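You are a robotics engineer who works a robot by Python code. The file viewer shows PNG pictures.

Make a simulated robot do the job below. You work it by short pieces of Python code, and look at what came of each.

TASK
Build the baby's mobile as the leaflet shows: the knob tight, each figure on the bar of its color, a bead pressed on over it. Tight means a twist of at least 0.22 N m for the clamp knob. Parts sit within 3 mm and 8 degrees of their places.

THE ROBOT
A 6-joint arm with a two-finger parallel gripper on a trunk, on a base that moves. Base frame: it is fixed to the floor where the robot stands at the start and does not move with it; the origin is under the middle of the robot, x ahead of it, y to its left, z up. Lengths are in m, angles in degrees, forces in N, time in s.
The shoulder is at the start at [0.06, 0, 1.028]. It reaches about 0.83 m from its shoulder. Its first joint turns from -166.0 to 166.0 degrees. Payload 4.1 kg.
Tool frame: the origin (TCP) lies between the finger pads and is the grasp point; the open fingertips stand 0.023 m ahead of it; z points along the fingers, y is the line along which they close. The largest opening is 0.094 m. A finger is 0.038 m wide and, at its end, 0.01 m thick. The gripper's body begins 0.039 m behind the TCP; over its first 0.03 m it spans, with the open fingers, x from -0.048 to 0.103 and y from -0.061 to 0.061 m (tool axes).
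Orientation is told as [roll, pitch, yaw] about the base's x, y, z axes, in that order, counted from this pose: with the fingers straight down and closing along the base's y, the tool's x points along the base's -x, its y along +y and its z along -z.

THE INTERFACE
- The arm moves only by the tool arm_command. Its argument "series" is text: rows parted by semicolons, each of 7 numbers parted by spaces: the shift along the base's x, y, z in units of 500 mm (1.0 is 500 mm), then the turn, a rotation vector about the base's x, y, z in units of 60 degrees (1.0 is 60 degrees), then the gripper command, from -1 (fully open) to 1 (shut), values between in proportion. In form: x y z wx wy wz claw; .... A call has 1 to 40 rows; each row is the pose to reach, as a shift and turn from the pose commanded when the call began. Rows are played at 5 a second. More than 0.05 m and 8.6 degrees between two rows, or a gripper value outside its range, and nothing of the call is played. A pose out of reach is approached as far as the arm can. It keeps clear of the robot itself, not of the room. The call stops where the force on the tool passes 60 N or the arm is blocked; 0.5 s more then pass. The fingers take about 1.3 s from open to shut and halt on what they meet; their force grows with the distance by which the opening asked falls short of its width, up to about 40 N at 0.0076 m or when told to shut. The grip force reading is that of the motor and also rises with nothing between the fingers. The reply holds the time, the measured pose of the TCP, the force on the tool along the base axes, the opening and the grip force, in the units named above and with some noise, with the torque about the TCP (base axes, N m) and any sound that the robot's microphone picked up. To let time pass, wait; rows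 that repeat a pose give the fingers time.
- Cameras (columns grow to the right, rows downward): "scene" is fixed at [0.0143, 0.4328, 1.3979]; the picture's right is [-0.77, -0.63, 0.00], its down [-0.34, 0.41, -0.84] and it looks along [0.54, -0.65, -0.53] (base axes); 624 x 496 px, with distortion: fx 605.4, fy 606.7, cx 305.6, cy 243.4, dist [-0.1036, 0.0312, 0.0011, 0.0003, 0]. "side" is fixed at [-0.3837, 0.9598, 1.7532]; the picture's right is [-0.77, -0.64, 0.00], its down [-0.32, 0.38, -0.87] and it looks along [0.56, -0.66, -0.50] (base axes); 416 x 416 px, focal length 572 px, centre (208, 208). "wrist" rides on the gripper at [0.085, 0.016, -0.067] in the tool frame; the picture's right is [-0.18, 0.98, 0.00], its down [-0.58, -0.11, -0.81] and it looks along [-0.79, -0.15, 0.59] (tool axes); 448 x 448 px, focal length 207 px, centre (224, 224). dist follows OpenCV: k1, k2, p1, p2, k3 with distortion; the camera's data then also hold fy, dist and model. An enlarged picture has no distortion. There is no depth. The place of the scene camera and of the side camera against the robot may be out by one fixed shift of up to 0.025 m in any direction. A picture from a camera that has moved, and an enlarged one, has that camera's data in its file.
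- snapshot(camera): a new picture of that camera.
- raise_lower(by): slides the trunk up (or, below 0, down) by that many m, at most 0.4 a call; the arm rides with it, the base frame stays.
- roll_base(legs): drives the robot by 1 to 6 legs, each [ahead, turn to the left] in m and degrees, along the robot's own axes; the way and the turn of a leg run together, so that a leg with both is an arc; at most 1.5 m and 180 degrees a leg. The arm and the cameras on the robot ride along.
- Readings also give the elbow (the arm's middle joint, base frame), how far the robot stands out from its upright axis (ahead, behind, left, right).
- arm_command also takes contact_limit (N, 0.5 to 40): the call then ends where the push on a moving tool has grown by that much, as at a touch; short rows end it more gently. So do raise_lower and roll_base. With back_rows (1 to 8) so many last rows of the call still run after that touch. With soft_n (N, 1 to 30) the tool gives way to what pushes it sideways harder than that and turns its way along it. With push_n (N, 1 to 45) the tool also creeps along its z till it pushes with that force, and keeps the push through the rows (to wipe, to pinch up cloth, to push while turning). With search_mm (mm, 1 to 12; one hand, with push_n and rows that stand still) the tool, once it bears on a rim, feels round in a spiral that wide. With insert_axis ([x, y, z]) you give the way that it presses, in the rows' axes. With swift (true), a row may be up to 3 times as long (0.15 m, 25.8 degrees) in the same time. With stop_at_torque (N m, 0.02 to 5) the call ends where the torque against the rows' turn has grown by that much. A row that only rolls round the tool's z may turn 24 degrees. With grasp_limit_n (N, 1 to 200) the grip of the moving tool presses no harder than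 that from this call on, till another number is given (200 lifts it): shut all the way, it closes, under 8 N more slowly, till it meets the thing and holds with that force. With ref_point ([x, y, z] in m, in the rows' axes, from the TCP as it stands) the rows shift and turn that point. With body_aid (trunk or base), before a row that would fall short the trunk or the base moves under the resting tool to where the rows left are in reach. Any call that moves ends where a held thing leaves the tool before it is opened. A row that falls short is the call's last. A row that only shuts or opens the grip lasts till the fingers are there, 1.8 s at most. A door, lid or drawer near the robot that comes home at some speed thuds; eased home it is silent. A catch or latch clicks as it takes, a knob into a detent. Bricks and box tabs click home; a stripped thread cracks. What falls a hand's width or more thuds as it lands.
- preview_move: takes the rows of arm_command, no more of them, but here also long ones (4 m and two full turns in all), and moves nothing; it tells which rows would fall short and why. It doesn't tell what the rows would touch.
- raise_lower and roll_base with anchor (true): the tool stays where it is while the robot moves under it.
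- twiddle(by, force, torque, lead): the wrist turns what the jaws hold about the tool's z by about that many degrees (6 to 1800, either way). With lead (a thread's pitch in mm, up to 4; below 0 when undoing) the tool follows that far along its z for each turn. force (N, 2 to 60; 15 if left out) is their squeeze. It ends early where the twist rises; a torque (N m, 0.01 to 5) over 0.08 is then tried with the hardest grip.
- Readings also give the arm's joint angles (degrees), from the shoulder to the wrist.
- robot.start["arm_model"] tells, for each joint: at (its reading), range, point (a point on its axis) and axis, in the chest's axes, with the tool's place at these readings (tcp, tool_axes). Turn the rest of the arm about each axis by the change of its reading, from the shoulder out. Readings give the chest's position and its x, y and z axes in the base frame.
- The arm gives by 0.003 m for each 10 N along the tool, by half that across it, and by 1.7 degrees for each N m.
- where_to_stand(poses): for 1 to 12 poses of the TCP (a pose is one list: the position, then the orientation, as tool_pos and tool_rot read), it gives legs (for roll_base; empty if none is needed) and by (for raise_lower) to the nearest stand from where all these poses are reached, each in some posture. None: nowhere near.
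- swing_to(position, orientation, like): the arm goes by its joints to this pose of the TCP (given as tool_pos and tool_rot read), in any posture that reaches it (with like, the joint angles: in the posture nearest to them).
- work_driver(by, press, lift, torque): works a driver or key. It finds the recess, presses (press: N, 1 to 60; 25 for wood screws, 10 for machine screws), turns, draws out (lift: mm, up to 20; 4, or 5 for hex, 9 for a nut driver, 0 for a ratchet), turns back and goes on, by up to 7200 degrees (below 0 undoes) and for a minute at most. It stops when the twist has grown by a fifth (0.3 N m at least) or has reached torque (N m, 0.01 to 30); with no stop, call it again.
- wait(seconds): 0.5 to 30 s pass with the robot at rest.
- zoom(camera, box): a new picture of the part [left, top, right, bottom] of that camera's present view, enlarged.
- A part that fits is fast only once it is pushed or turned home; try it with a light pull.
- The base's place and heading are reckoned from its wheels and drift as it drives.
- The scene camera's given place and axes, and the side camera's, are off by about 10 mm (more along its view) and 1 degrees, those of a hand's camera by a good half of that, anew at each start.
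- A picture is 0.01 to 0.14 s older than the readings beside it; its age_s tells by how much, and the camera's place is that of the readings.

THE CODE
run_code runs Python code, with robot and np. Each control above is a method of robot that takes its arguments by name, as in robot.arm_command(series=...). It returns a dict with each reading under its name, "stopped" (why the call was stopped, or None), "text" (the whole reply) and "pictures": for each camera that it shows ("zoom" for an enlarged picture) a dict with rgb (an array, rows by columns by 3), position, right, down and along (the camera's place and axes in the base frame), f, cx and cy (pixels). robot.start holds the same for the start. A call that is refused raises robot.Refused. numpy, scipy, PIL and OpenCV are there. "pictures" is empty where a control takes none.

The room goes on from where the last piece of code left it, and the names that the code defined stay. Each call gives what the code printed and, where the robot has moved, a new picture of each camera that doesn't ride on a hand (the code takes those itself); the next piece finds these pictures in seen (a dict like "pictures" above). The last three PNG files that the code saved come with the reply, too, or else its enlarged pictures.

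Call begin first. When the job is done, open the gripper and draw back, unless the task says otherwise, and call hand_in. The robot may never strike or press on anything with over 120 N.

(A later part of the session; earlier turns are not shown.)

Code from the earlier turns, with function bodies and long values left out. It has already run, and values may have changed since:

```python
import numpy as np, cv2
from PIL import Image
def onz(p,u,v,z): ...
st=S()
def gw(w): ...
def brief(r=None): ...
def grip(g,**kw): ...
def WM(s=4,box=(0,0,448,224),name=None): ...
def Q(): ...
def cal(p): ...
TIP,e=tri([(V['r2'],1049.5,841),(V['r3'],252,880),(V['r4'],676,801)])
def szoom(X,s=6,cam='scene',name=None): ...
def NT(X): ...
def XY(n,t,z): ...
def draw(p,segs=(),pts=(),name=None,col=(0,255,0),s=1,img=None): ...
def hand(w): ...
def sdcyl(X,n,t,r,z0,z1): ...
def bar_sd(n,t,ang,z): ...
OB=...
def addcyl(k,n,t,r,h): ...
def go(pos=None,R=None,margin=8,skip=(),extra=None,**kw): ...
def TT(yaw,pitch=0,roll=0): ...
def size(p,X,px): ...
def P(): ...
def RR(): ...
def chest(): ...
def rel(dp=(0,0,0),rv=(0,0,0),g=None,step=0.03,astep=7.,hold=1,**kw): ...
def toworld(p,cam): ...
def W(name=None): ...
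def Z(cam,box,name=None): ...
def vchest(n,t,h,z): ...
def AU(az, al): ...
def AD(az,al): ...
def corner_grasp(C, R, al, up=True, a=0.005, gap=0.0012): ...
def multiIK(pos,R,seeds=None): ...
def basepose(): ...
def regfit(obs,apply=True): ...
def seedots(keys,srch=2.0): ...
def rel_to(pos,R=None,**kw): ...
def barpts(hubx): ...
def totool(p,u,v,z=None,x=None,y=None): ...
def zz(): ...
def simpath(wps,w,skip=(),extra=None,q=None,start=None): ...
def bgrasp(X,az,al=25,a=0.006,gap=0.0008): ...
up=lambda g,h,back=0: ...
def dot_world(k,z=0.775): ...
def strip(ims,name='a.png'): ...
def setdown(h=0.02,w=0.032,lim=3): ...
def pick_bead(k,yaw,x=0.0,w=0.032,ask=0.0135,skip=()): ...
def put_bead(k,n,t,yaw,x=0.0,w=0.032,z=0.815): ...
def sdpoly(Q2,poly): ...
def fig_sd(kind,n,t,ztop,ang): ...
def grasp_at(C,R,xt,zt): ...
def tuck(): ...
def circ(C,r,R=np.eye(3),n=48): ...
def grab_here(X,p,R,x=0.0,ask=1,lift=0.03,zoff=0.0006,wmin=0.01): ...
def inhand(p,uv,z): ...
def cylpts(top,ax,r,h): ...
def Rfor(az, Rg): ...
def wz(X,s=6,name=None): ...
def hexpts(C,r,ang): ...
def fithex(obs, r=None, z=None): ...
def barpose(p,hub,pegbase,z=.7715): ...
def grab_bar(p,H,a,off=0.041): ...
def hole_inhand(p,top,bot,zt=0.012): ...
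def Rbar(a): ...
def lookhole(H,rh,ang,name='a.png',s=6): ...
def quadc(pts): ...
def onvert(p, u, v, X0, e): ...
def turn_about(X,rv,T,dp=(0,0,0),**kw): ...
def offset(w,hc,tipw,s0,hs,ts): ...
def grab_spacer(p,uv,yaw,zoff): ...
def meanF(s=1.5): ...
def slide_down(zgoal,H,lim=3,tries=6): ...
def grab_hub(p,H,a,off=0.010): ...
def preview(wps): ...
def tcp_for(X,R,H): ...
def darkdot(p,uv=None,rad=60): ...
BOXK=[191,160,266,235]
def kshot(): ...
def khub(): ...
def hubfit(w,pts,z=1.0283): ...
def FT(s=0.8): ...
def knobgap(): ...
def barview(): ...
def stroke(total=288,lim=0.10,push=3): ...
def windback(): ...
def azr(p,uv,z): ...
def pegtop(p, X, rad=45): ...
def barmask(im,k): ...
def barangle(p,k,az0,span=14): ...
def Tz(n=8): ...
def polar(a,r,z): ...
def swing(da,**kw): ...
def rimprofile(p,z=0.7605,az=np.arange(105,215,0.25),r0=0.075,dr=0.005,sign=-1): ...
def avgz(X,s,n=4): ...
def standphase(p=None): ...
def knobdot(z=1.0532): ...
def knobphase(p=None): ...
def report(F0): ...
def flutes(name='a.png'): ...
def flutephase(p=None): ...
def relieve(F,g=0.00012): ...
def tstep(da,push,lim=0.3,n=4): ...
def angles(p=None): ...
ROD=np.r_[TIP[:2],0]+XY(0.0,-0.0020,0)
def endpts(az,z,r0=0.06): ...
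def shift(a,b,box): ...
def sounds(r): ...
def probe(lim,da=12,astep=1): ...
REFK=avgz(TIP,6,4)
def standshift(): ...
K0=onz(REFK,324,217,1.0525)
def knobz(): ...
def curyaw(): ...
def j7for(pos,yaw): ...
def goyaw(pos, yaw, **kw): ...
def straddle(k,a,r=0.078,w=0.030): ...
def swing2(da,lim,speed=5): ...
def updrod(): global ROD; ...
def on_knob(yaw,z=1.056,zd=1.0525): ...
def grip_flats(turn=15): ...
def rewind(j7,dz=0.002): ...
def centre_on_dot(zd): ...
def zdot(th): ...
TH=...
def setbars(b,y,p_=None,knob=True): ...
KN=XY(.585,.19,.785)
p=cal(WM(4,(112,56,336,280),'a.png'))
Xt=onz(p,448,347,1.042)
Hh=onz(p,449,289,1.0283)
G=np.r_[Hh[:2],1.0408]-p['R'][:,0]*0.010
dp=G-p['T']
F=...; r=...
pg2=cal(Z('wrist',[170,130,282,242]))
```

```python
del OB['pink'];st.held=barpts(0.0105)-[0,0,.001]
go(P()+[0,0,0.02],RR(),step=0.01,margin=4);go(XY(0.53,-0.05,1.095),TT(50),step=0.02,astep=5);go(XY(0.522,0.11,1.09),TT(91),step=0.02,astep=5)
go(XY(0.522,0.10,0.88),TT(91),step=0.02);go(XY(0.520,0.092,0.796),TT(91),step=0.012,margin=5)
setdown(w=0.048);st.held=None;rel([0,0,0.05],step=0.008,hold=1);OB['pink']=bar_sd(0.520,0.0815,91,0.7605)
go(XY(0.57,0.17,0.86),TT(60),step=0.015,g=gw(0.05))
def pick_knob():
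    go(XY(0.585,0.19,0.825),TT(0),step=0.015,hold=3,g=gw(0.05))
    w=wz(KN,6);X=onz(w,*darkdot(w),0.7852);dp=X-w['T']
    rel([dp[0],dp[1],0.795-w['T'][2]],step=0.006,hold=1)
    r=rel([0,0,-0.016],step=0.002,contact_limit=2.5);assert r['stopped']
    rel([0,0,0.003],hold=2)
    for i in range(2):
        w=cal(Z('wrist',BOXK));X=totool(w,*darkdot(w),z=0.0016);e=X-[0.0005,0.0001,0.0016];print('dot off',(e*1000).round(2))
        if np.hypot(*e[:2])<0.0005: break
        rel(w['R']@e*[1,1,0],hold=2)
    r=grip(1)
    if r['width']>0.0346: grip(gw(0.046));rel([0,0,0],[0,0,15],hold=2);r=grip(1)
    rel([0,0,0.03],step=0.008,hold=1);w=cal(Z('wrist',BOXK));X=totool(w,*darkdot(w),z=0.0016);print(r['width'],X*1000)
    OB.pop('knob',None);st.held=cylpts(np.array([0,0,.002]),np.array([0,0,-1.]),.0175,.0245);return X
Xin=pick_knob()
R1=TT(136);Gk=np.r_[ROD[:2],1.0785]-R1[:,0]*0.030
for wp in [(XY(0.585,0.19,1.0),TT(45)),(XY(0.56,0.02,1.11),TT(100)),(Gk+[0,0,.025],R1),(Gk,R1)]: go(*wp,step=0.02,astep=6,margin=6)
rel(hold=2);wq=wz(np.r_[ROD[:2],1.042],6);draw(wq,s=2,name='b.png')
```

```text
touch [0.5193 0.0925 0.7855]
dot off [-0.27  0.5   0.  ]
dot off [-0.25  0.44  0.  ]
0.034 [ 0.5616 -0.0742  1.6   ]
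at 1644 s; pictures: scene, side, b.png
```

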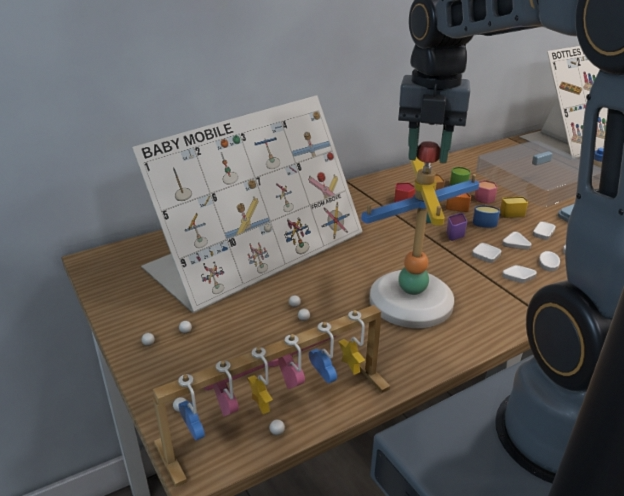

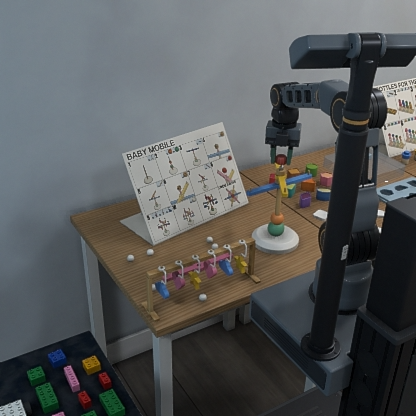

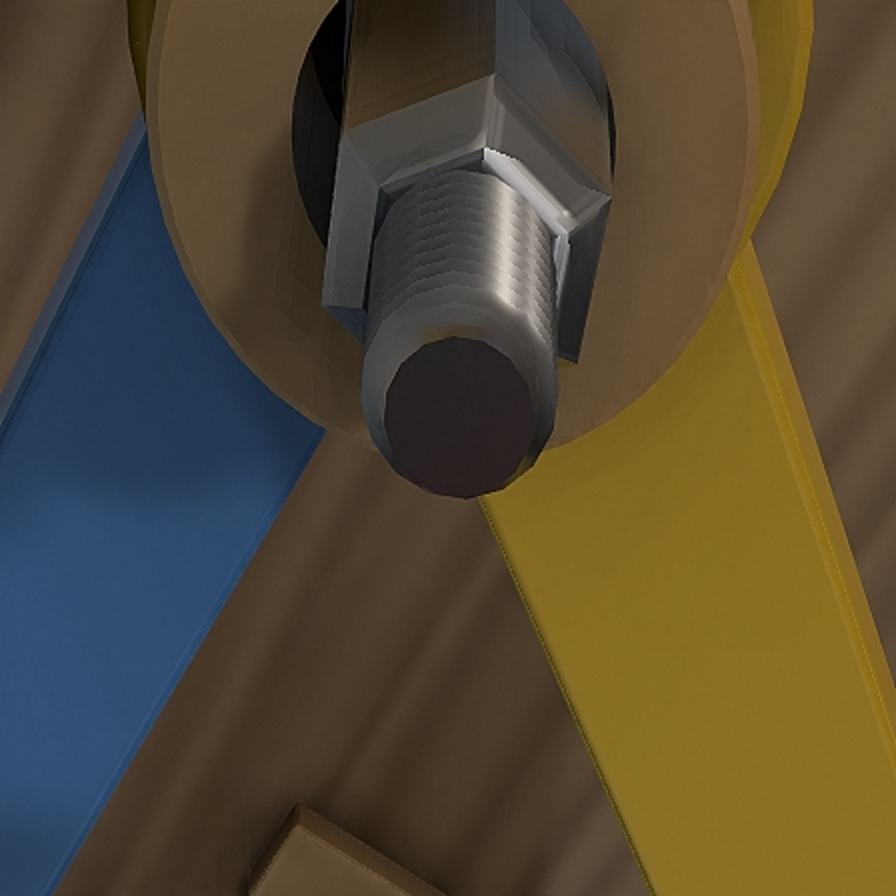

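```python
Xt=onz(wq,461/2,417.5/2,1.0420);print(NT(Xt))
sref=szoom(TIP+[0,0,.01])
Kb=np.array([0.0001,0,0.0255]);C=wq['T']+wq['R']@Kb;dp=Xt-C
rel([dp[0],dp[1],0],step=0.006,hold=1);rel([0,0,dp[2]+0.002],step=0.002,contact_limit=2.5,hold=2)
d=standshift();Kd=K0+d
def kaxis():
    w=cal(W());C=w['T']+w['R']@Kb;wv=wz(np.r_[C[:2],1.0165]+w['R'][:,0]*.008,5)
    draw(wv,[circ(np.r_[C[:2],1.0165],.0135)],s=1,name='a.png')
    s0=szoom(TIP+[0,0,.01]);draw(s0,[np.array([Kd-[0,0,.05],Kd+[0,0,.03]])],s=2,name='b.png');print(NT(C));return wv,s0
wv,s0=kaxis()
```

```text
[ 0.5242 -0.2052  1.042 ]
[ 0.5249 -0.2051  1.0434]
at 1647 s; pictures: scene, side, a.png, b.png
```

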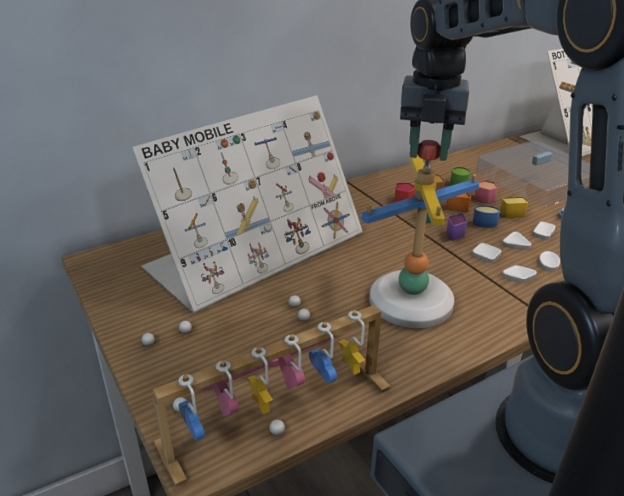

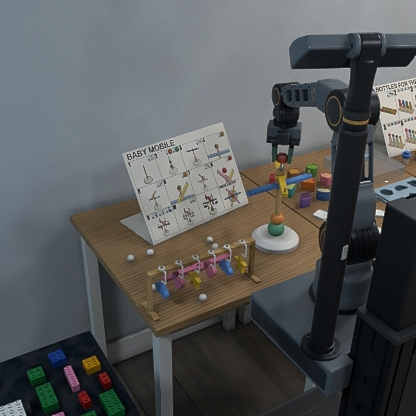

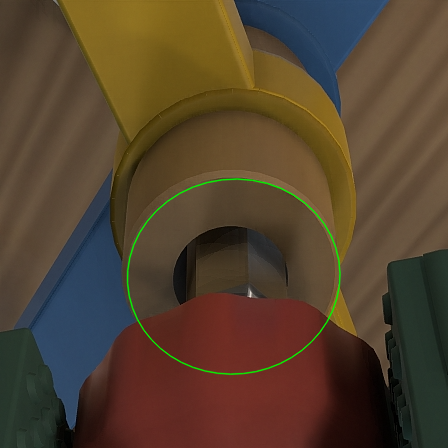

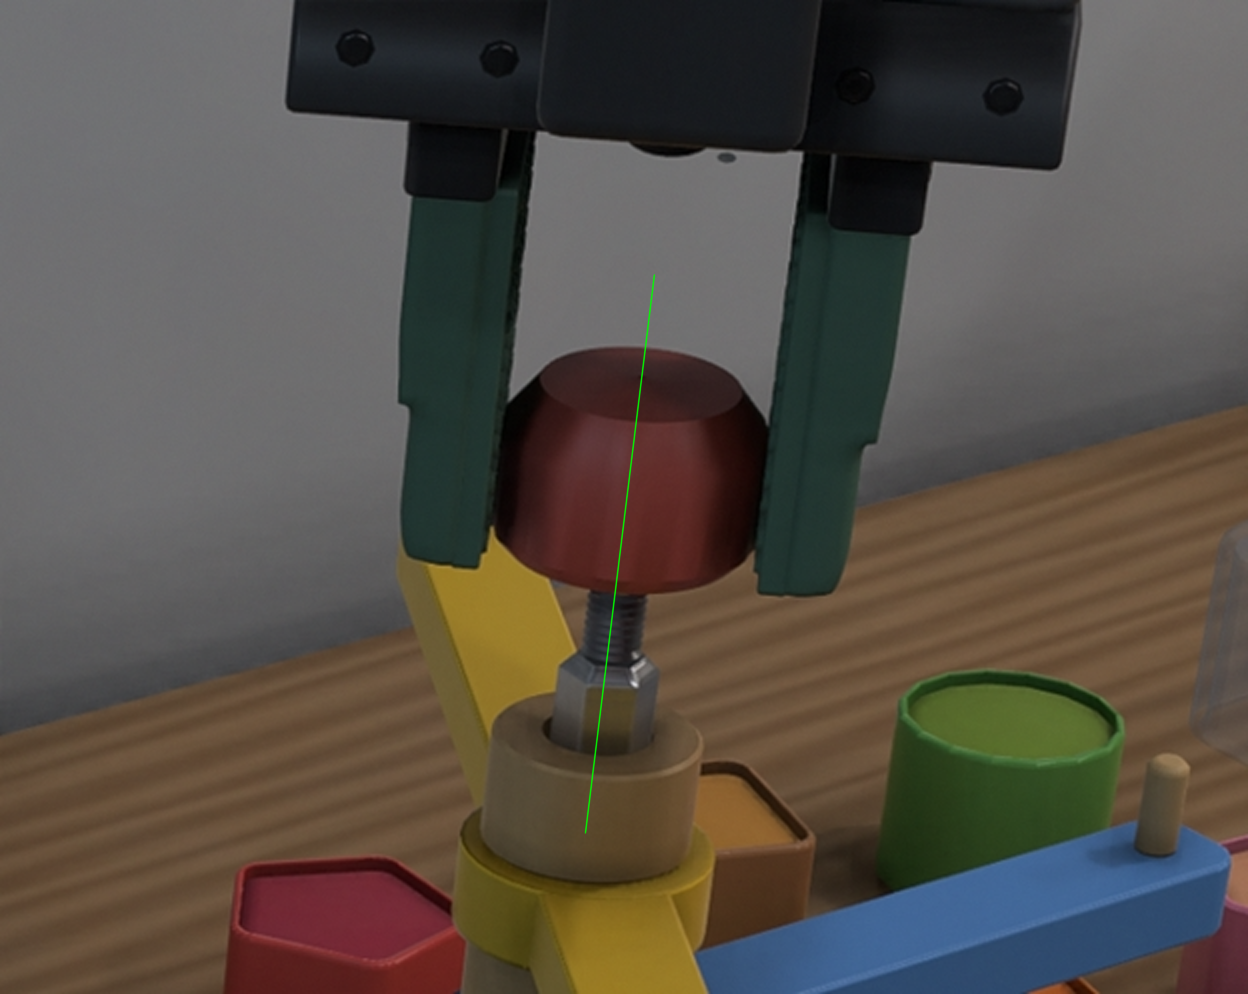

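```python
rel(RR()[:,0]*0.0005,hold=1)
r=rel([0,0,-0.014],step=0.001,contact_limit=3.5,hold=1);print(r['stopped'],P()[2],meanF(1.0));st.held=None
print(knobz())
def run_stroke(total=288,push=3,lim=0.10,chunk=144,astep=8):
    done=0
    while done<total-1:
        j0=Q()[5];r=rel([0,0,-0.00125*chunk/360],[0,0,-chunk],astep=astep,hold=1,push_n=push,stop_at_torque=lim);done+=Q()[5]-j0
        if r['stopped']: print('STOP',done,r['stopped']);return done,True
        relieve(np.array(r['contact_force']))
    return done,False
def regrip(j7=-148):
    rel([0,0,0.001],hold=1);grip(gw(0.044));a=Q()[5]-j7
    rel([0,0,0],[0,0,a/2],astep=15,hold=0);rel([0,0,0],[0,0,a/2],astep=15,hold=2)
    kz=knobz()[0];centre_on_dot(1.0525+kz/1000);return kz
TH=0
for k in range(4):
    d,hit=run_stroke();TH+=d;kz=regrip();print('turned',round(TH),'height over reference',kz,Q()[5])
    if hit: break
    r=grip(1)
strip([szoom(TIP,6)])
```

```text
stopped in row 12: the force on the tool changed by as much as was asked; the commanded pose now lies on the row's line, as far along as the tool got 1.0589999999999995 [-0.2963  0.5921  0.77  ]
(np.float64(5.333), array([1.107, 0.005]))
turned 288 height over reference 4.33 -148.5
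turned 576 height over reference 3.289 -148.0
turned 865 height over reference 2.264 -148.5
turned 1153 height over reference 1.217 -148.0
at 1721 s; pictures: scene, side, a.png
```

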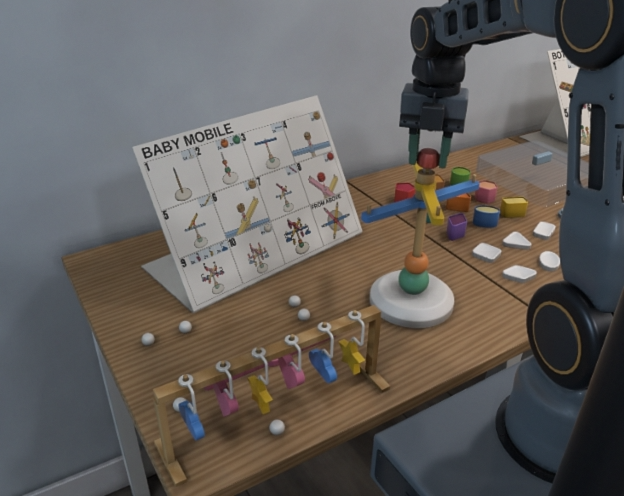

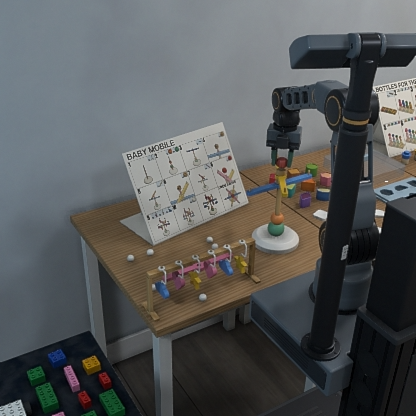

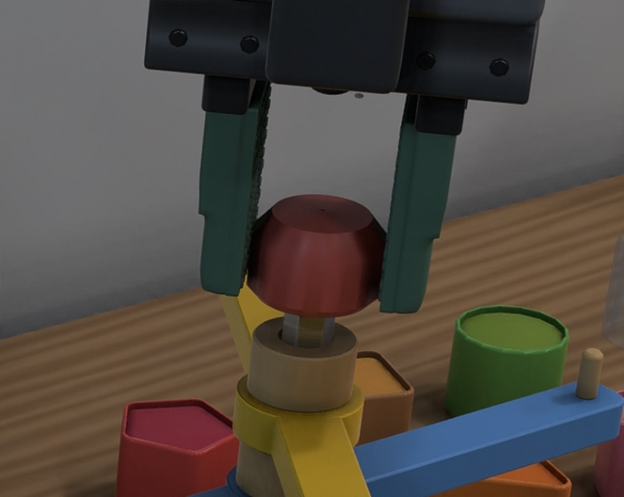

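```python
grip_flats(15)
rel([0,0,0],hold=5,push_n=8);T,F=Tz(2);relieve(F)
LOG=[]
for i in range(12):
    j0=Q()[5]
    if j0>140: break
    r=rel([0,0,-0.00125*24/360],[0,0,-24],astep=2,hold=1,push_n=8,stop_at_torque=0.08);TH+=Q()[5]-j0
    T,F=Tz(3);print(round(TH),r['wrist_torque'][2],T[2],F,(r['stopped'] or '')[:18],sounds(r));relieve(F)
    if r['stopped']: break
print(standphase(),Q())
```

```text
grip 0.0339 [-0.4 -0.2  0.4]
1177 0.01 0.013 [-0.1 -0.4  9.1]  []
1201 0.04 0.053 [-0.6  0.2  8.6]  []
1225 0.02 0.02 [-0.7  0.1  8.9]  []
1248 0.02 0.033 [-0.5  0.1  8.8]  []
1273 0.05 0.013 [-0.5  0.   8.8]  []
1297 0.01 0.043 [-0.4  0.   8.7]  []
1320 0.01 0.04 [-0.6 -0.1  6.8]  []
1344 0.05 0.023 [-0.5 -0.3  6.5]  []
1368 0.02 0.023 [-0.2 -0.2  9. ]  []
1392 0.06 0.033 [-0.2 -0.2  9. ]  []
1416 0.08 0.07 [-0.3 -0.1  6.8]  []
1423 -0.1 -0.15 [ 0.3 -0.2 -0.2] stopped in row 4:  []
(np.float64(83.94), np.float64(0.063)) [ 13.    7.1 104.7  -0.5  68.3 107.8]
at 1780 s; pictures: scene, side, 2341_zoom.png
```

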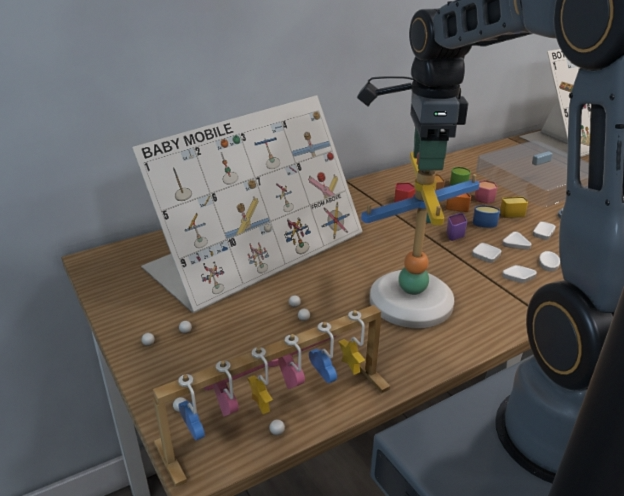

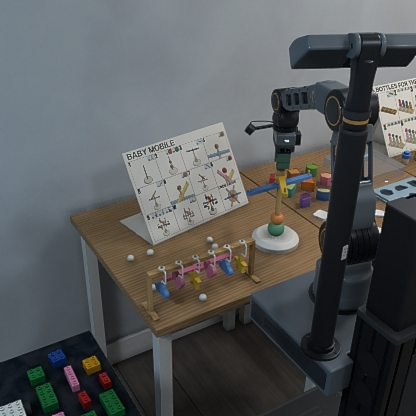

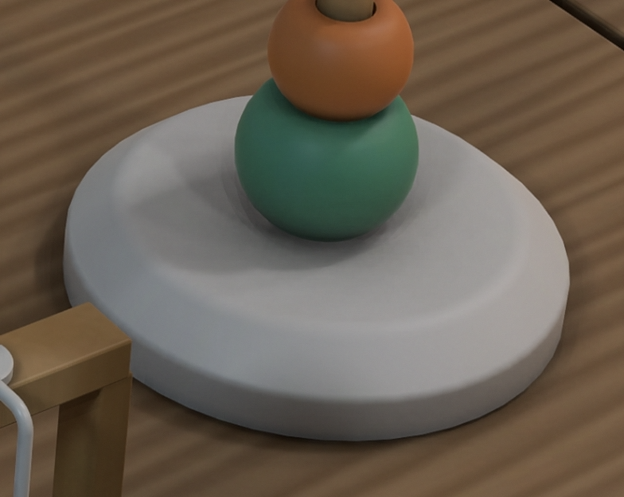

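```python
rel([0,0,0],hold=6,push_n=12);T,F=Tz(3);print(T,F);relieve(F)
for i in range(12):
    j0=Q()[5]
    r=rel([0,0,0],[0,0,-2],astep=0.5,hold=1,push_n=12);TH+=Q()[5]-j0
    T,F=Tz(4);print(round(TH,1),r['wrist_torque'][2],T[2],F,r['width'],(r['stopped'] or '')[:18],sounds(r));relieve(F)
    if T[2]>0.15 or r['wrist_torque'][2]>0.2: break
print(standphase(),Q())
```

```text
[ 0.09  0.1  -0.12] [-0.  -0.1 11.1]
1424.2 0.21 0.19 [ 0.1 -0.3 11.2] 0.0338  []
(np.float64(83.94), np.float64(0.061)) [ 13.1   7.1 104.7  -0.4  68.2 108.9]
at 1786 s; pictures: scene, side, 2352_zoom.png
```

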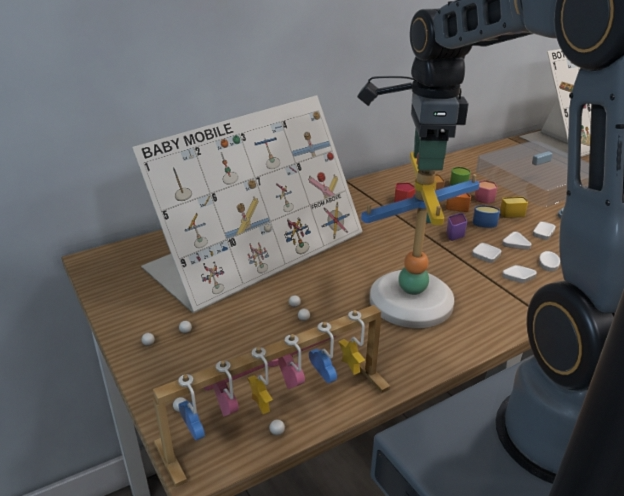

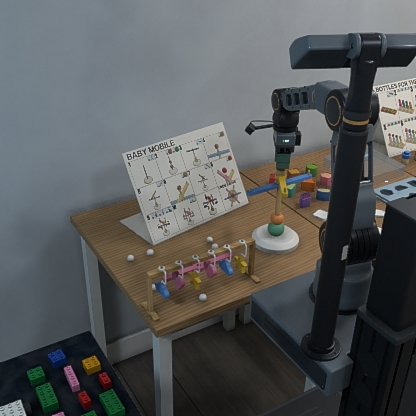

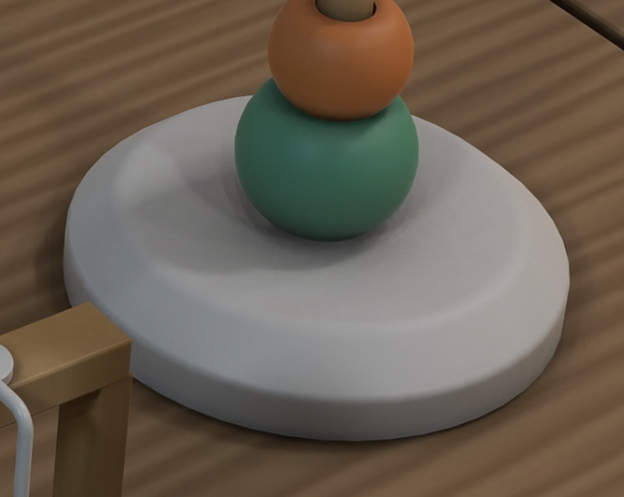

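```python
rel([0,0,0],[0,0,0.5],hold=1);print(Tz(2));rel([0,0,0.003],hold=1);grip(gw(0.046));rel([0,0,0.045],step=0.008)
print(knobz(),knobz(),knobphase())
nk=avgz(TIP,6,4)
A=np.hstack([np.clip(q['rgb'][180:440,230:420]*1.6,0,255).astype(np.uint8) for q in (REFK,nk)]);Image.fromarray(cv2.resize(A,None,fx=3.5,fy=3.5,interpolation=cv2.INTER_CUBIC)).save('a.png')
sd_=szoom(TIP,6,'side');draw(sd_,s=2,name='b.png')
```

```text
(array([0.05 , 0.085, 0.005]), array([ 0.1,  0.3, 13.4]))
(np.float64(0.292), array([ 1.3411, -0.0144])) (np.float64(0.284), array([ 1.3427, -0.0118])) (np.float64(4.5), np.float64(0.0131))
at 1792 s; pictures: scene, side, a.png, b.png
```

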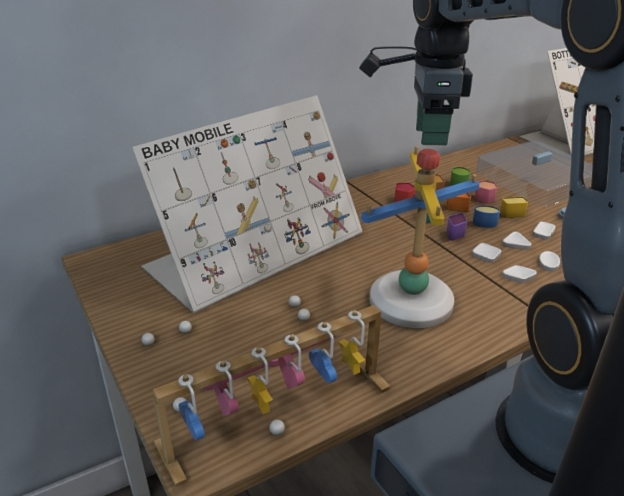

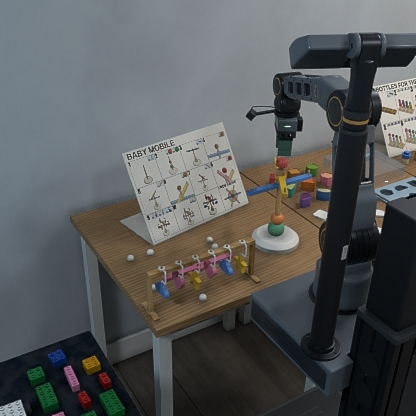

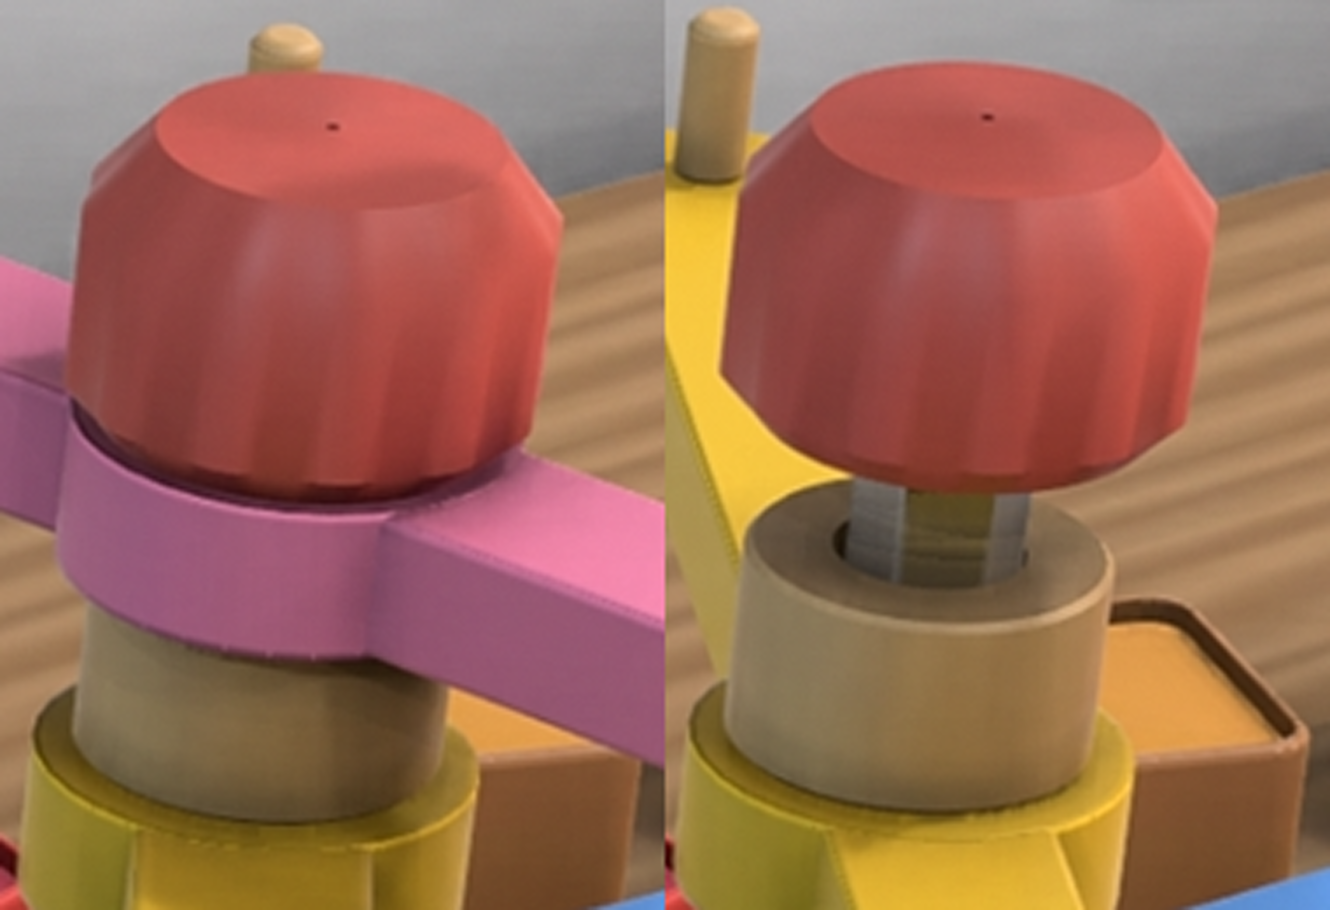

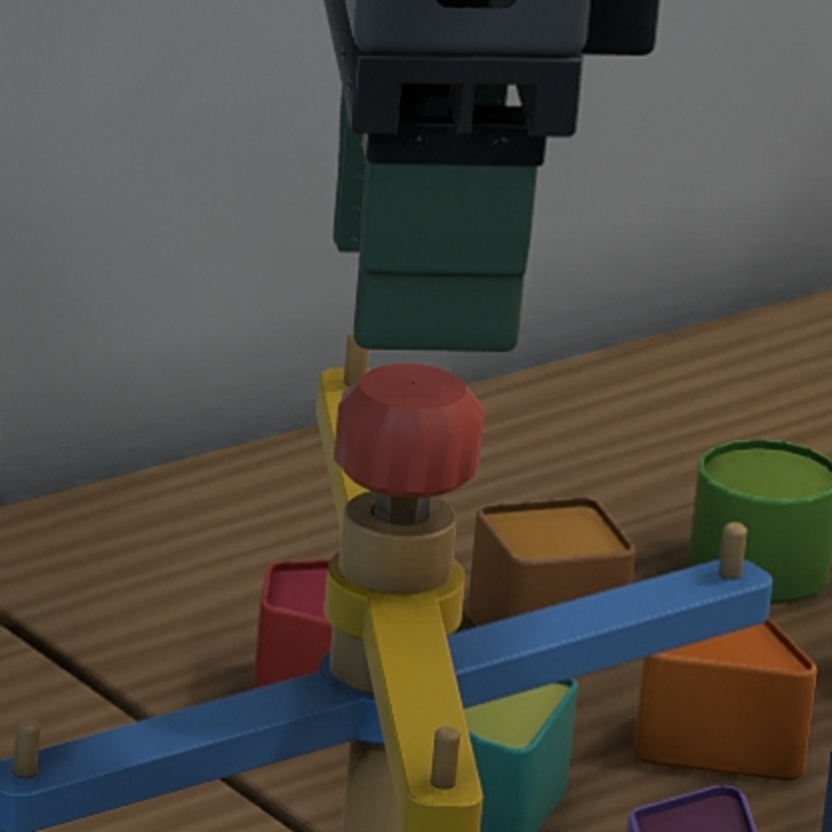

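```python
y0=curyaw();on_knob(y0+60,1.056,1.0528);grip_flats(15)
rel([0,0,0],hold=6,push_n=16);T,F=Tz(3);print(T,F);relieve(F)
J0=Q()[5]
def extra(r):
    known=['time_s','tool_pos','tool_rot','contact_force','mean force','wrist_torque','width','grip_force','joint angles','elbow','trunk travel','robot x','stands out','chest','joints allow','stops so far']
    return [l for l in r['text'].split('\n') if not any(l.startswith(k) for k in known)]
for i in range(16):
    r=rel([0,0,0],[0,0,-1.0],astep=0.34,hold=1,push_n=16)
    T,F=Tz(4);print(round(Q()[5]-J0,1),r['wrist_torque'][2],T[2],F,r['width'],standphase()[0],extra(r));relieve(F)
    if T[2]>0.29 or r['wrist_torque'][2]>0.34: break
```

```text
grip 0.0343 [-1.8  2.1  0. ]
[0.063 0.103 0.053] [-0.3 -0.1 15.4]
0.8 0.06 0.195 [-0.1 -0.2 15.2] 0.0343 83.88 []
1.6 0.22 0.19 [-0.8  0.7 17.3] 0.0343 83.93 []
2.7 0.22 0.225 [-0.9  0.7 17.4] 0.0343 83.94 []
3.2 0.23 0.208 [-0.8  0.9 14.9] 0.0343 83.9 []
4.2 0.25 0.225 [ 1.5  2.3 17.5] 0.0343 83.9 []
5.5 0.23 0.272 [-0.6  0.5 15. ] 0.0343 83.91 []
6.2 0.26 0.27 [-0.6  0.6 15.2] 0.0343 83.86 []
7.4 0.26 0.283 [-0.8  0.6 15.3] 0.0343 83.88 []
8.2 0.29 0.278 [-0.6  0.6 15.1] 0.0343 83.85 []
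9.1 0.31 0.283 [-0.9  0.7 15.1] 0.0343 83.89 []
10.1 0.31 0.302 [-0.8  0.7 17.4] 0.0343 83.87 []
at 1838 s; pictures: scene, side, 2447_zoom.png, 2453_zoom.png, 2459_zoom.png
```

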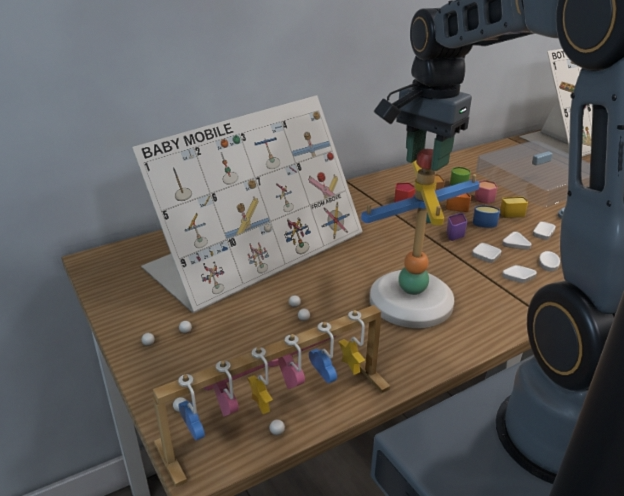

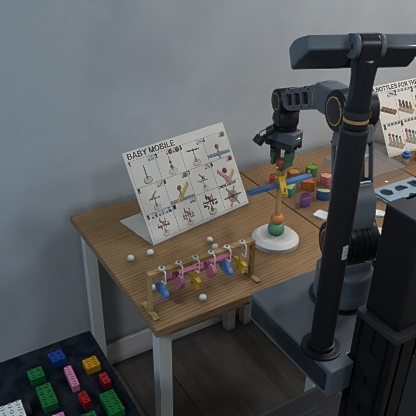

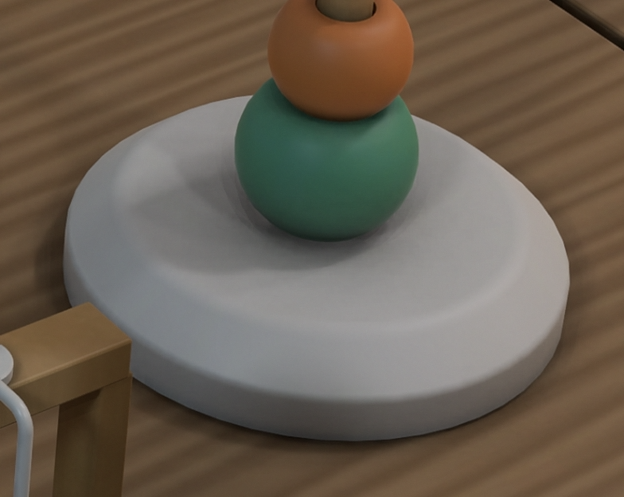

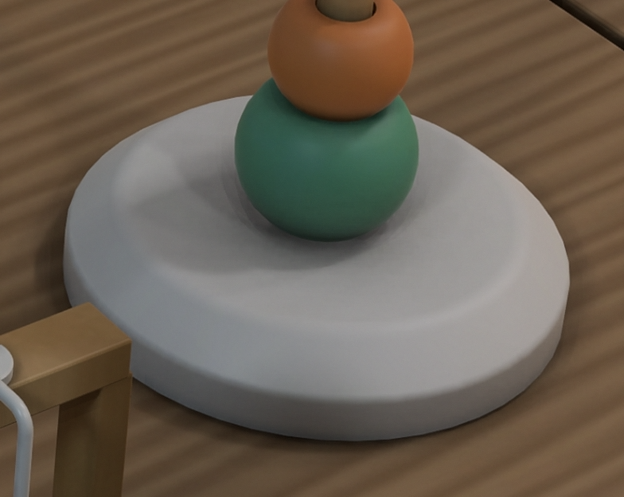

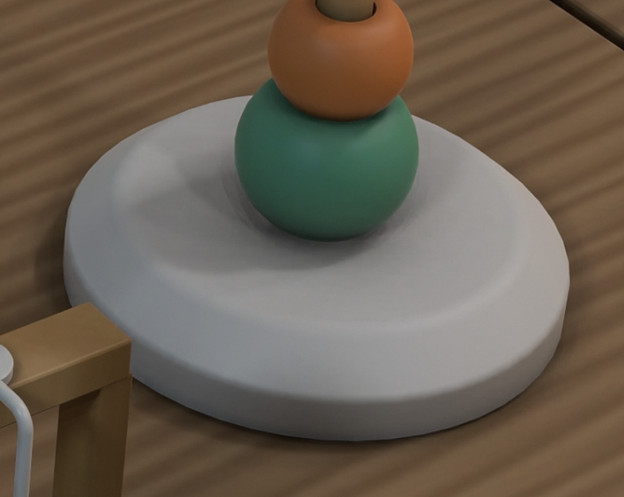

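```python
KA=1424.2+(Q()[5]-J0);print('knob angle',KA,Q()[5])
def kturn(da,dz=None,**kw):
    # turn the gripped knob by da (clockwise +) and keep count
    global KA
    j0=Q()[5];kw.setdefault('astep',8);kw.setdefault('hold',1)
    r=rel([0,0,-0.00128*da/360 if dz is None else dz],[0,0,-da],**kw);KA+=Q()[5]-j0;return r
for i in range(7):
    r=kturn(-4,astep=1,push_n=16);T,F=Tz(3);print(round(KA,1),r['wrist_torque'][2],T[2],extra(r));relieve(F)
rel([0,0,0.0045],hold=2);print(Tz(2))
def rehand(j7,h):
    # open, wind the wrist by a multiple of 30 deg to about j7, centre, grip
    grip(gw(0.044));a=30*round((Q()[5]-j7)/30)
    rel([0,0,0],[0,0,a/2],astep=15,hold=0);rel([0,0,0],[0,0,a/2],astep=15,hold=2)
    centre_on_dot(1.0525+h/1000);r=grip(1);relieve(np.array(r['contact_force']));return r['width']
def hgt(count): return 5.333-0.003572*count
while KA>160:
    w_=rehand(150,hgt(KA));n=min(300,KA-150)
    r=kturn(-n/2,astep=10,stop_at_torque=0.15);relieve(np.array(r['contact_force']));r=kturn(-n/2,astep=10,stop_at_torque=0.15);print(round(KA),Q()[5],w_,r['contact_force'],r['stopped'])
w_=rehand(150,hgt(KA));print(w_,Q()[5])
for i in range(9):
    r=kturn(-30,astep=6);z0=P()[2];r=rel([0,0,0.0025],step=0.0007,contact_limit=3,hold=1);F=meanF(0.6)
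    print(round(KA),bool(r['stopped']),F,round(P()[2]-z0,4))
    if not r['stopped'] and F[2]>-2: break
    rel([0,0,-F[2]*-0.0003],hold=1)
```

```text
knob angle 1434.3 59.2
1431.8 -0.23 -0.257 []
1427.8 -0.23 -0.17 []
1424.1 -0.18 -0.077 []
1420.4 -0.15 -0.16 []
1416.6 -0.1 -0.117 []
1412.6 -0.09 -0.093 []
1408.6 -0.05 -0.033 []
(array([-0.18 , -0.04 ,  0.015]), array([-0.6,  0.5,  6. ]))
1109 -148.4 0.0337 [-1.0, 0.6, -0.5] None
809 -148.4 0.0338 [1.4, -1.6, -2.3] None
509 -148.5 0.0337 [-2.4, -2.3, 1.6] None
209 -148.6 0.0337 [-1.9, -2.2, 0.9] None
150 93.3 0.0339 [-1.6, 3.0, -0.1] None
0.0337 153.3
120 True [2.4973 1.5987 0.14  ] 0.0
90 True [ 0.4857  1.2637 -0.12  ] 0.0015
60 True [-0.1135  1.2274  0.18  ] -0.0001
30 True [-2.2322  2.25   -0.2   ] 0.0
0 True [-2.4     1.4351 -0.09  ] 0.0001
-30 False [-1.5787  1.3975 -0.38  ] 0.0032
at 1958 s; pictures: scene, side, 2524_zoom.png, 2533_zoom.png, 2543_zoom.png
```

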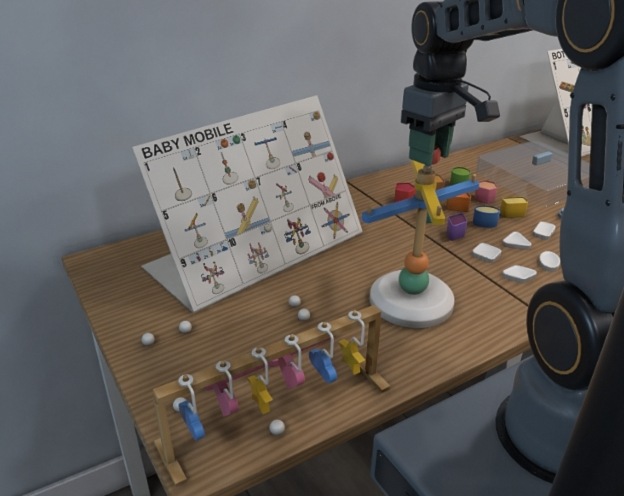

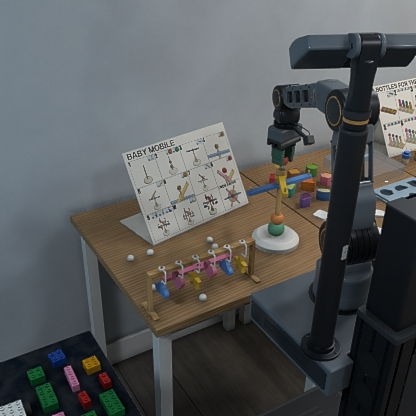

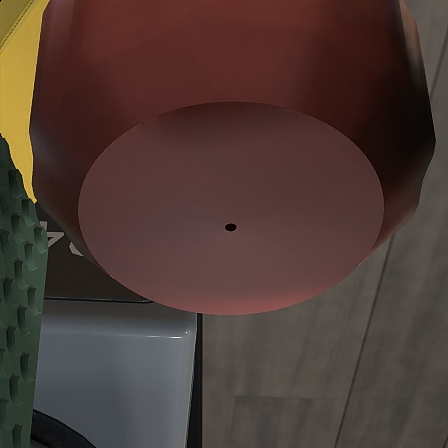

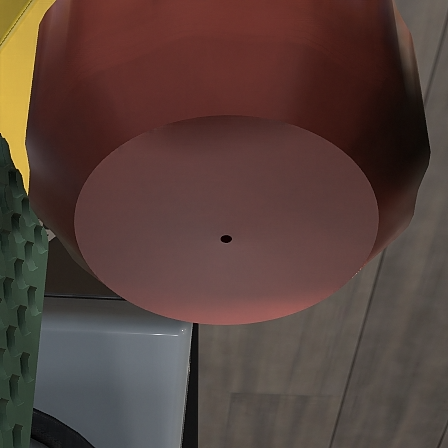

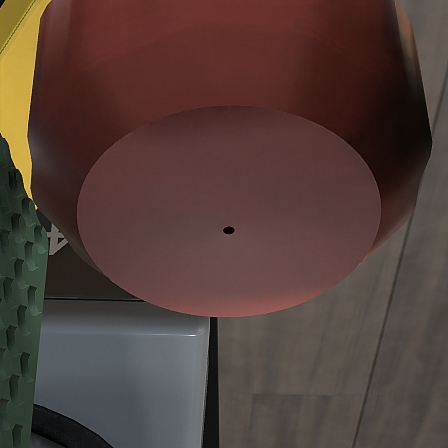

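```python
rel([0,0,0.003],step=0.001,hold=1);relieve(meanF(0.6))
kturn(150,dz=0,astep=10);F=meanF(0.6);print(KA,F);relieve(F)
r=rel([0,0,-0.010],step=0.001,contact_limit=3.5,hold=1);print(bool(r['stopped']),P()[2],meanF(0.8));A0=KA
kturn(30,astep=5,push_n=3);rel([0,0,0.001],hold=1)
def look_h():
    grip(gw(0.044));a=30*round((Q()[5]+148)/30)
    rel([0,0,0],[0,0,a/2],astep=15,hold=0);rel([0,0,0],[0,0,a/2],astep=15,hold=2)
    kz=knobz()[0];centre_on_dot(1.0525+kz/1000);r=grip(1);relieve(np.array(r['contact_force']));print('angle',round(KA),'count',round(KA-A0),'height',kz,'line',round(hgt(KA-A0),2),r['width'],Q()[5]);return kz
look_h()
for k in range(4):
    for j in range(2):
        r=kturn(150 if k<3 else 120,push_n=3,stop_at_torque=0.09);relieve(np.array(r['contact_force']))
        if r['stopped']: print('STOP',KA,KA-A0);break
    if r['stopped']: break
    rel([0,0,0.001],hold=1);look_h()
if not r['stopped']:
    for i in range(10):
        r=kturn(30,astep=2,push_n=8,stop_at_torque=0.08);T,F=Tz(1);relieve(F);print(round(KA),round(KA-A0),r['wrist_torque'][2],T[2],(r['stopped'] or '')[:18])
        if r['stopped']: break
```

```text
119.59999999999982 [0.1583 0.0643 0.02  ]
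True 1.0612999999999995 [3.676  0.9306 0.82  ]
angle 150 count 30 height 5.193 line 5.22 0.0341 -147.1
angle 450 count 330 height 4.15 line 4.15 0.034 -147.3
angle 750 count 630 height 3.105 line 3.08 0.0341 -147.2
angle 1050 count 931 height 2.007 line 2.01 0.0338 -147.4
angle 1290 count 1171 height 1.194 line 1.15 0.0338 -147.0
1320 1200 0.01 0.05 
1350 1230 0.04 0.01 
1379 1260 0.05 0.01 
1409 1290 0.03 0.02 
1439 1320 0.07 0.01 
1469 1349 0.08 0.03 
1499 1380 0.0 -0.01 
1529 1410 0.01 0.03 
1539 1419 -0.11 -0.14 stopped in row 6:
at 2084 s; pictures: scene, side, 2648_zoom.png, 2649_zoom.png, 2650_zoom.png
```

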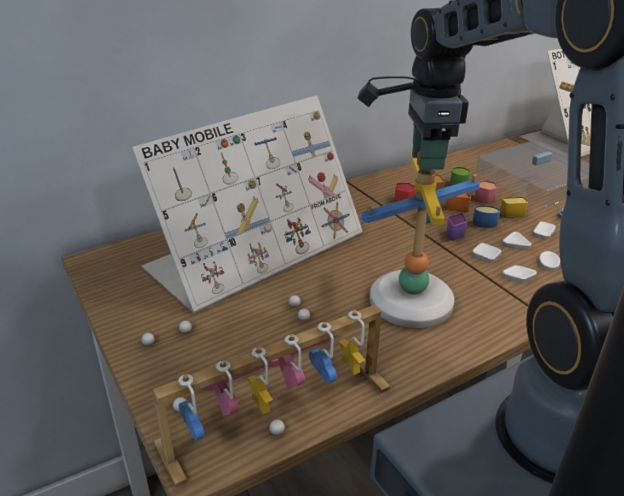

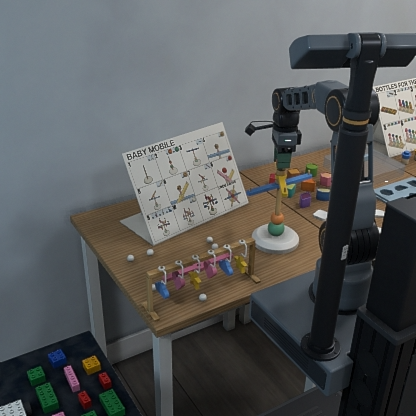

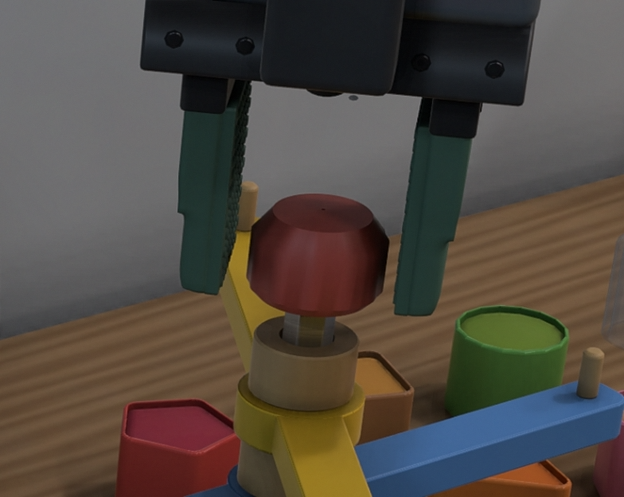

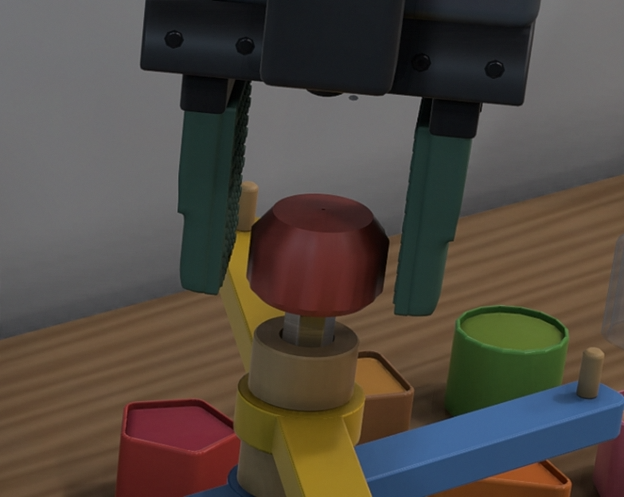

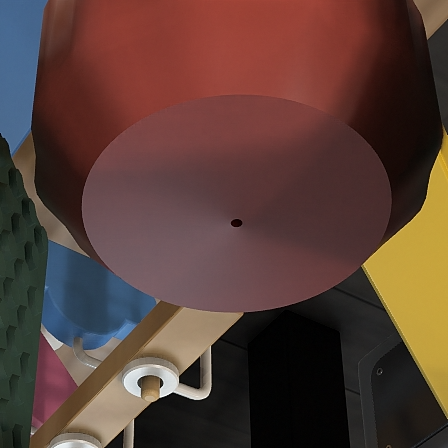

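```python
r=kturn(-30,astep=3,push_n=12);rel([0,0,0.003],hold=1)
while KA-A0>-40:
    c=KA-A0;w_=rehand(150,hgt(c));n=min(300,c+45)
    r=kturn(-n/2,astep=10,stop_at_torque=0.15);relieve(np.array(r['contact_force']));r=kturn(-n/2,astep=10,stop_at_torque=0.15);print(round(KA-A0),Q()[5],w_,r['contact_force'],r['stopped'])
    assert not r['stopped']
for i in range(4):
    relieve(meanF(0.6));r=rel([0,0,1.082-P()[2]],step=0.001,contact_limit=3.5,hold=1)
    if not r['stopped']: break
    print('stop',P()[2],r['contact_force'])
assert not r['stopped']
rel([0,0,0.02],step=0.008);st.held=cylpts(np.array([0,0,.002]),np.array([0,0,-1.]),.0175,.0255)
goyaw(XY(0.57,0.12,1.10),20,step=0.025);go(XY(0.585,0.19,0.802),TT(0),step=0.02,margin=5)
setdown(w=0.05);st.held=None;rel([0,0,0.04],step=0.008,hold=2);addcyl('knob',.585,.19,.0175,.025)
go(XY(0.575,0.15,1.09),TT(0),step=0.025)
updrod();a=angles();print(a,standphase())
```

```text
1090 -137.4 0.0339 [-0.5, -1.8, -0.7] None
789 -137.7 0.0337 [1.9, -3.1, 1.2] None
489 -137.9 0.0338 [-0.3, -3.5, 2.1] None
189 -137.7 0.0338 [2.9, -2.5, 0.1] None
-45 -71.7 0.034 [-0.6, -0.2, -0.6] None
touch [0.5844 0.1896 0.7912]
stand shift [ 1.8462 -0.6457]
{'blue': 90.5, 'yellow': 148.75, 'pinkA': -6.0, 'pinkB': 10.5} (np.float64(83.96), np.float64(0.063))
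at 2183 s; pictures: scene, side, 2738_zoom.png, 2739_zoom.png, 2740_zoom.png
```

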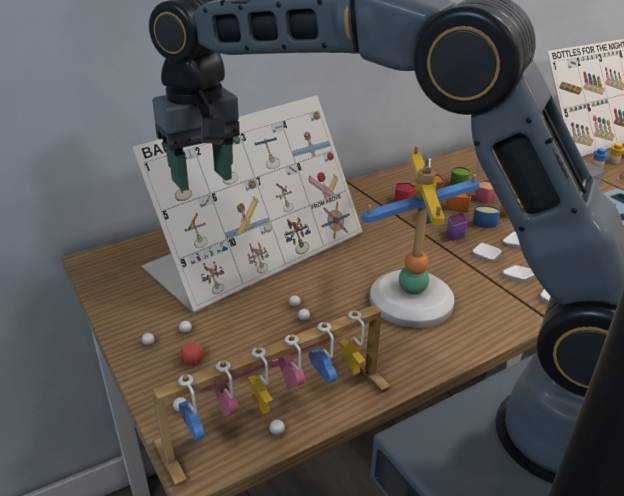

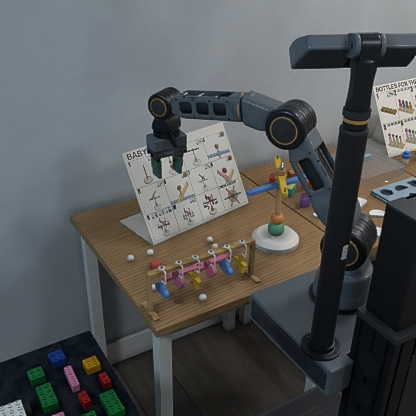

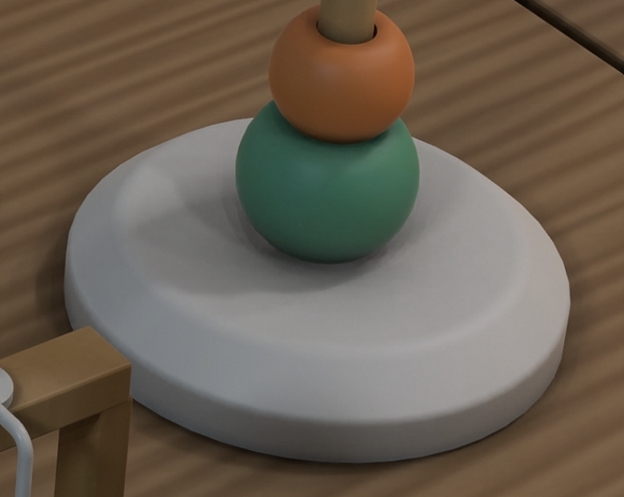

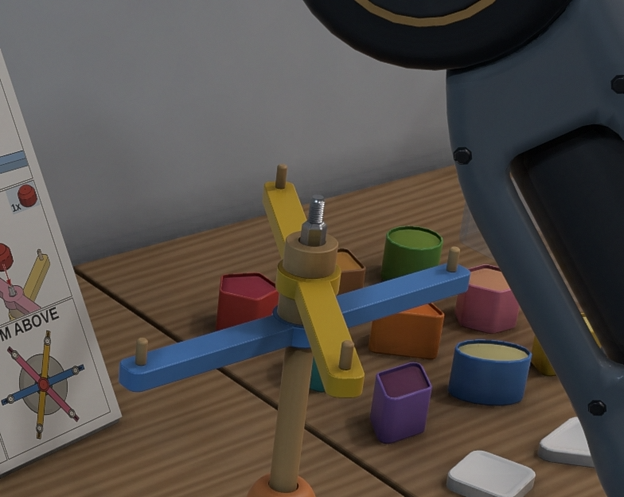

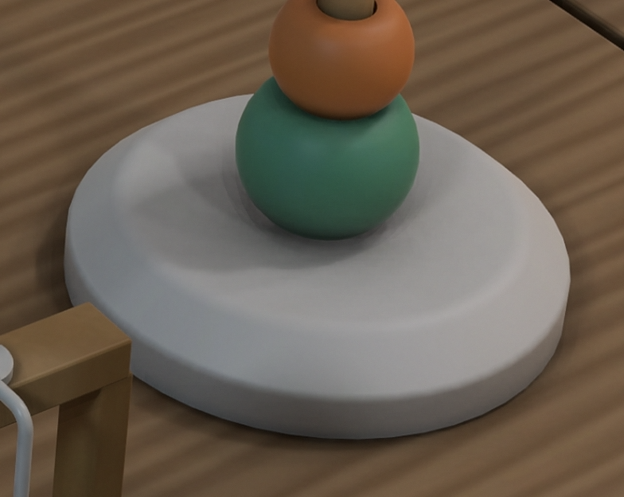

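```python
setbars(90.5,148.7,None,False)
def rep2(F0,hide=()):
    F=meanF(0.6)-F0;a=angles();print(round(np.degrees(np.arctan2(*NT(P()-ROD)[1::-1]))%360,1),F.round(1),a['blue'],a['yellow'],'stand',standphase()[0]);return a
F0=straddle('blue',90.5,r=0.075,w=0.026);a=rep2(F0)
for i in range(5):
    need=a['blue']-82.5
    if need<0.6: break
    r=swing(-min(need,4),contact_limit=3);a=rep2(F0)
swing(1.5);rel([0,0,0.115],step=0.01);a=angles();print(a);strip([barview()])
```

```text
90.0 [ 0.1 -0.1 -0.1] 89.75 148.75 stand 83.97
86.9 [-0.  -0.   0.2] 88.75 147.75 stand 83.96
83.5 [-0.2 -0.2  0.1] 84.75 144.25 stand 83.96
80.0 [-0.1  0.1 -0. ] 82.25 142.0 stand 83.97
{'blue': 83.25, 'yellow': 142.0, 'pinkA': -6.0, 'pinkB': 13.25}
at 2203 s; pictures: scene, side, a.png
```

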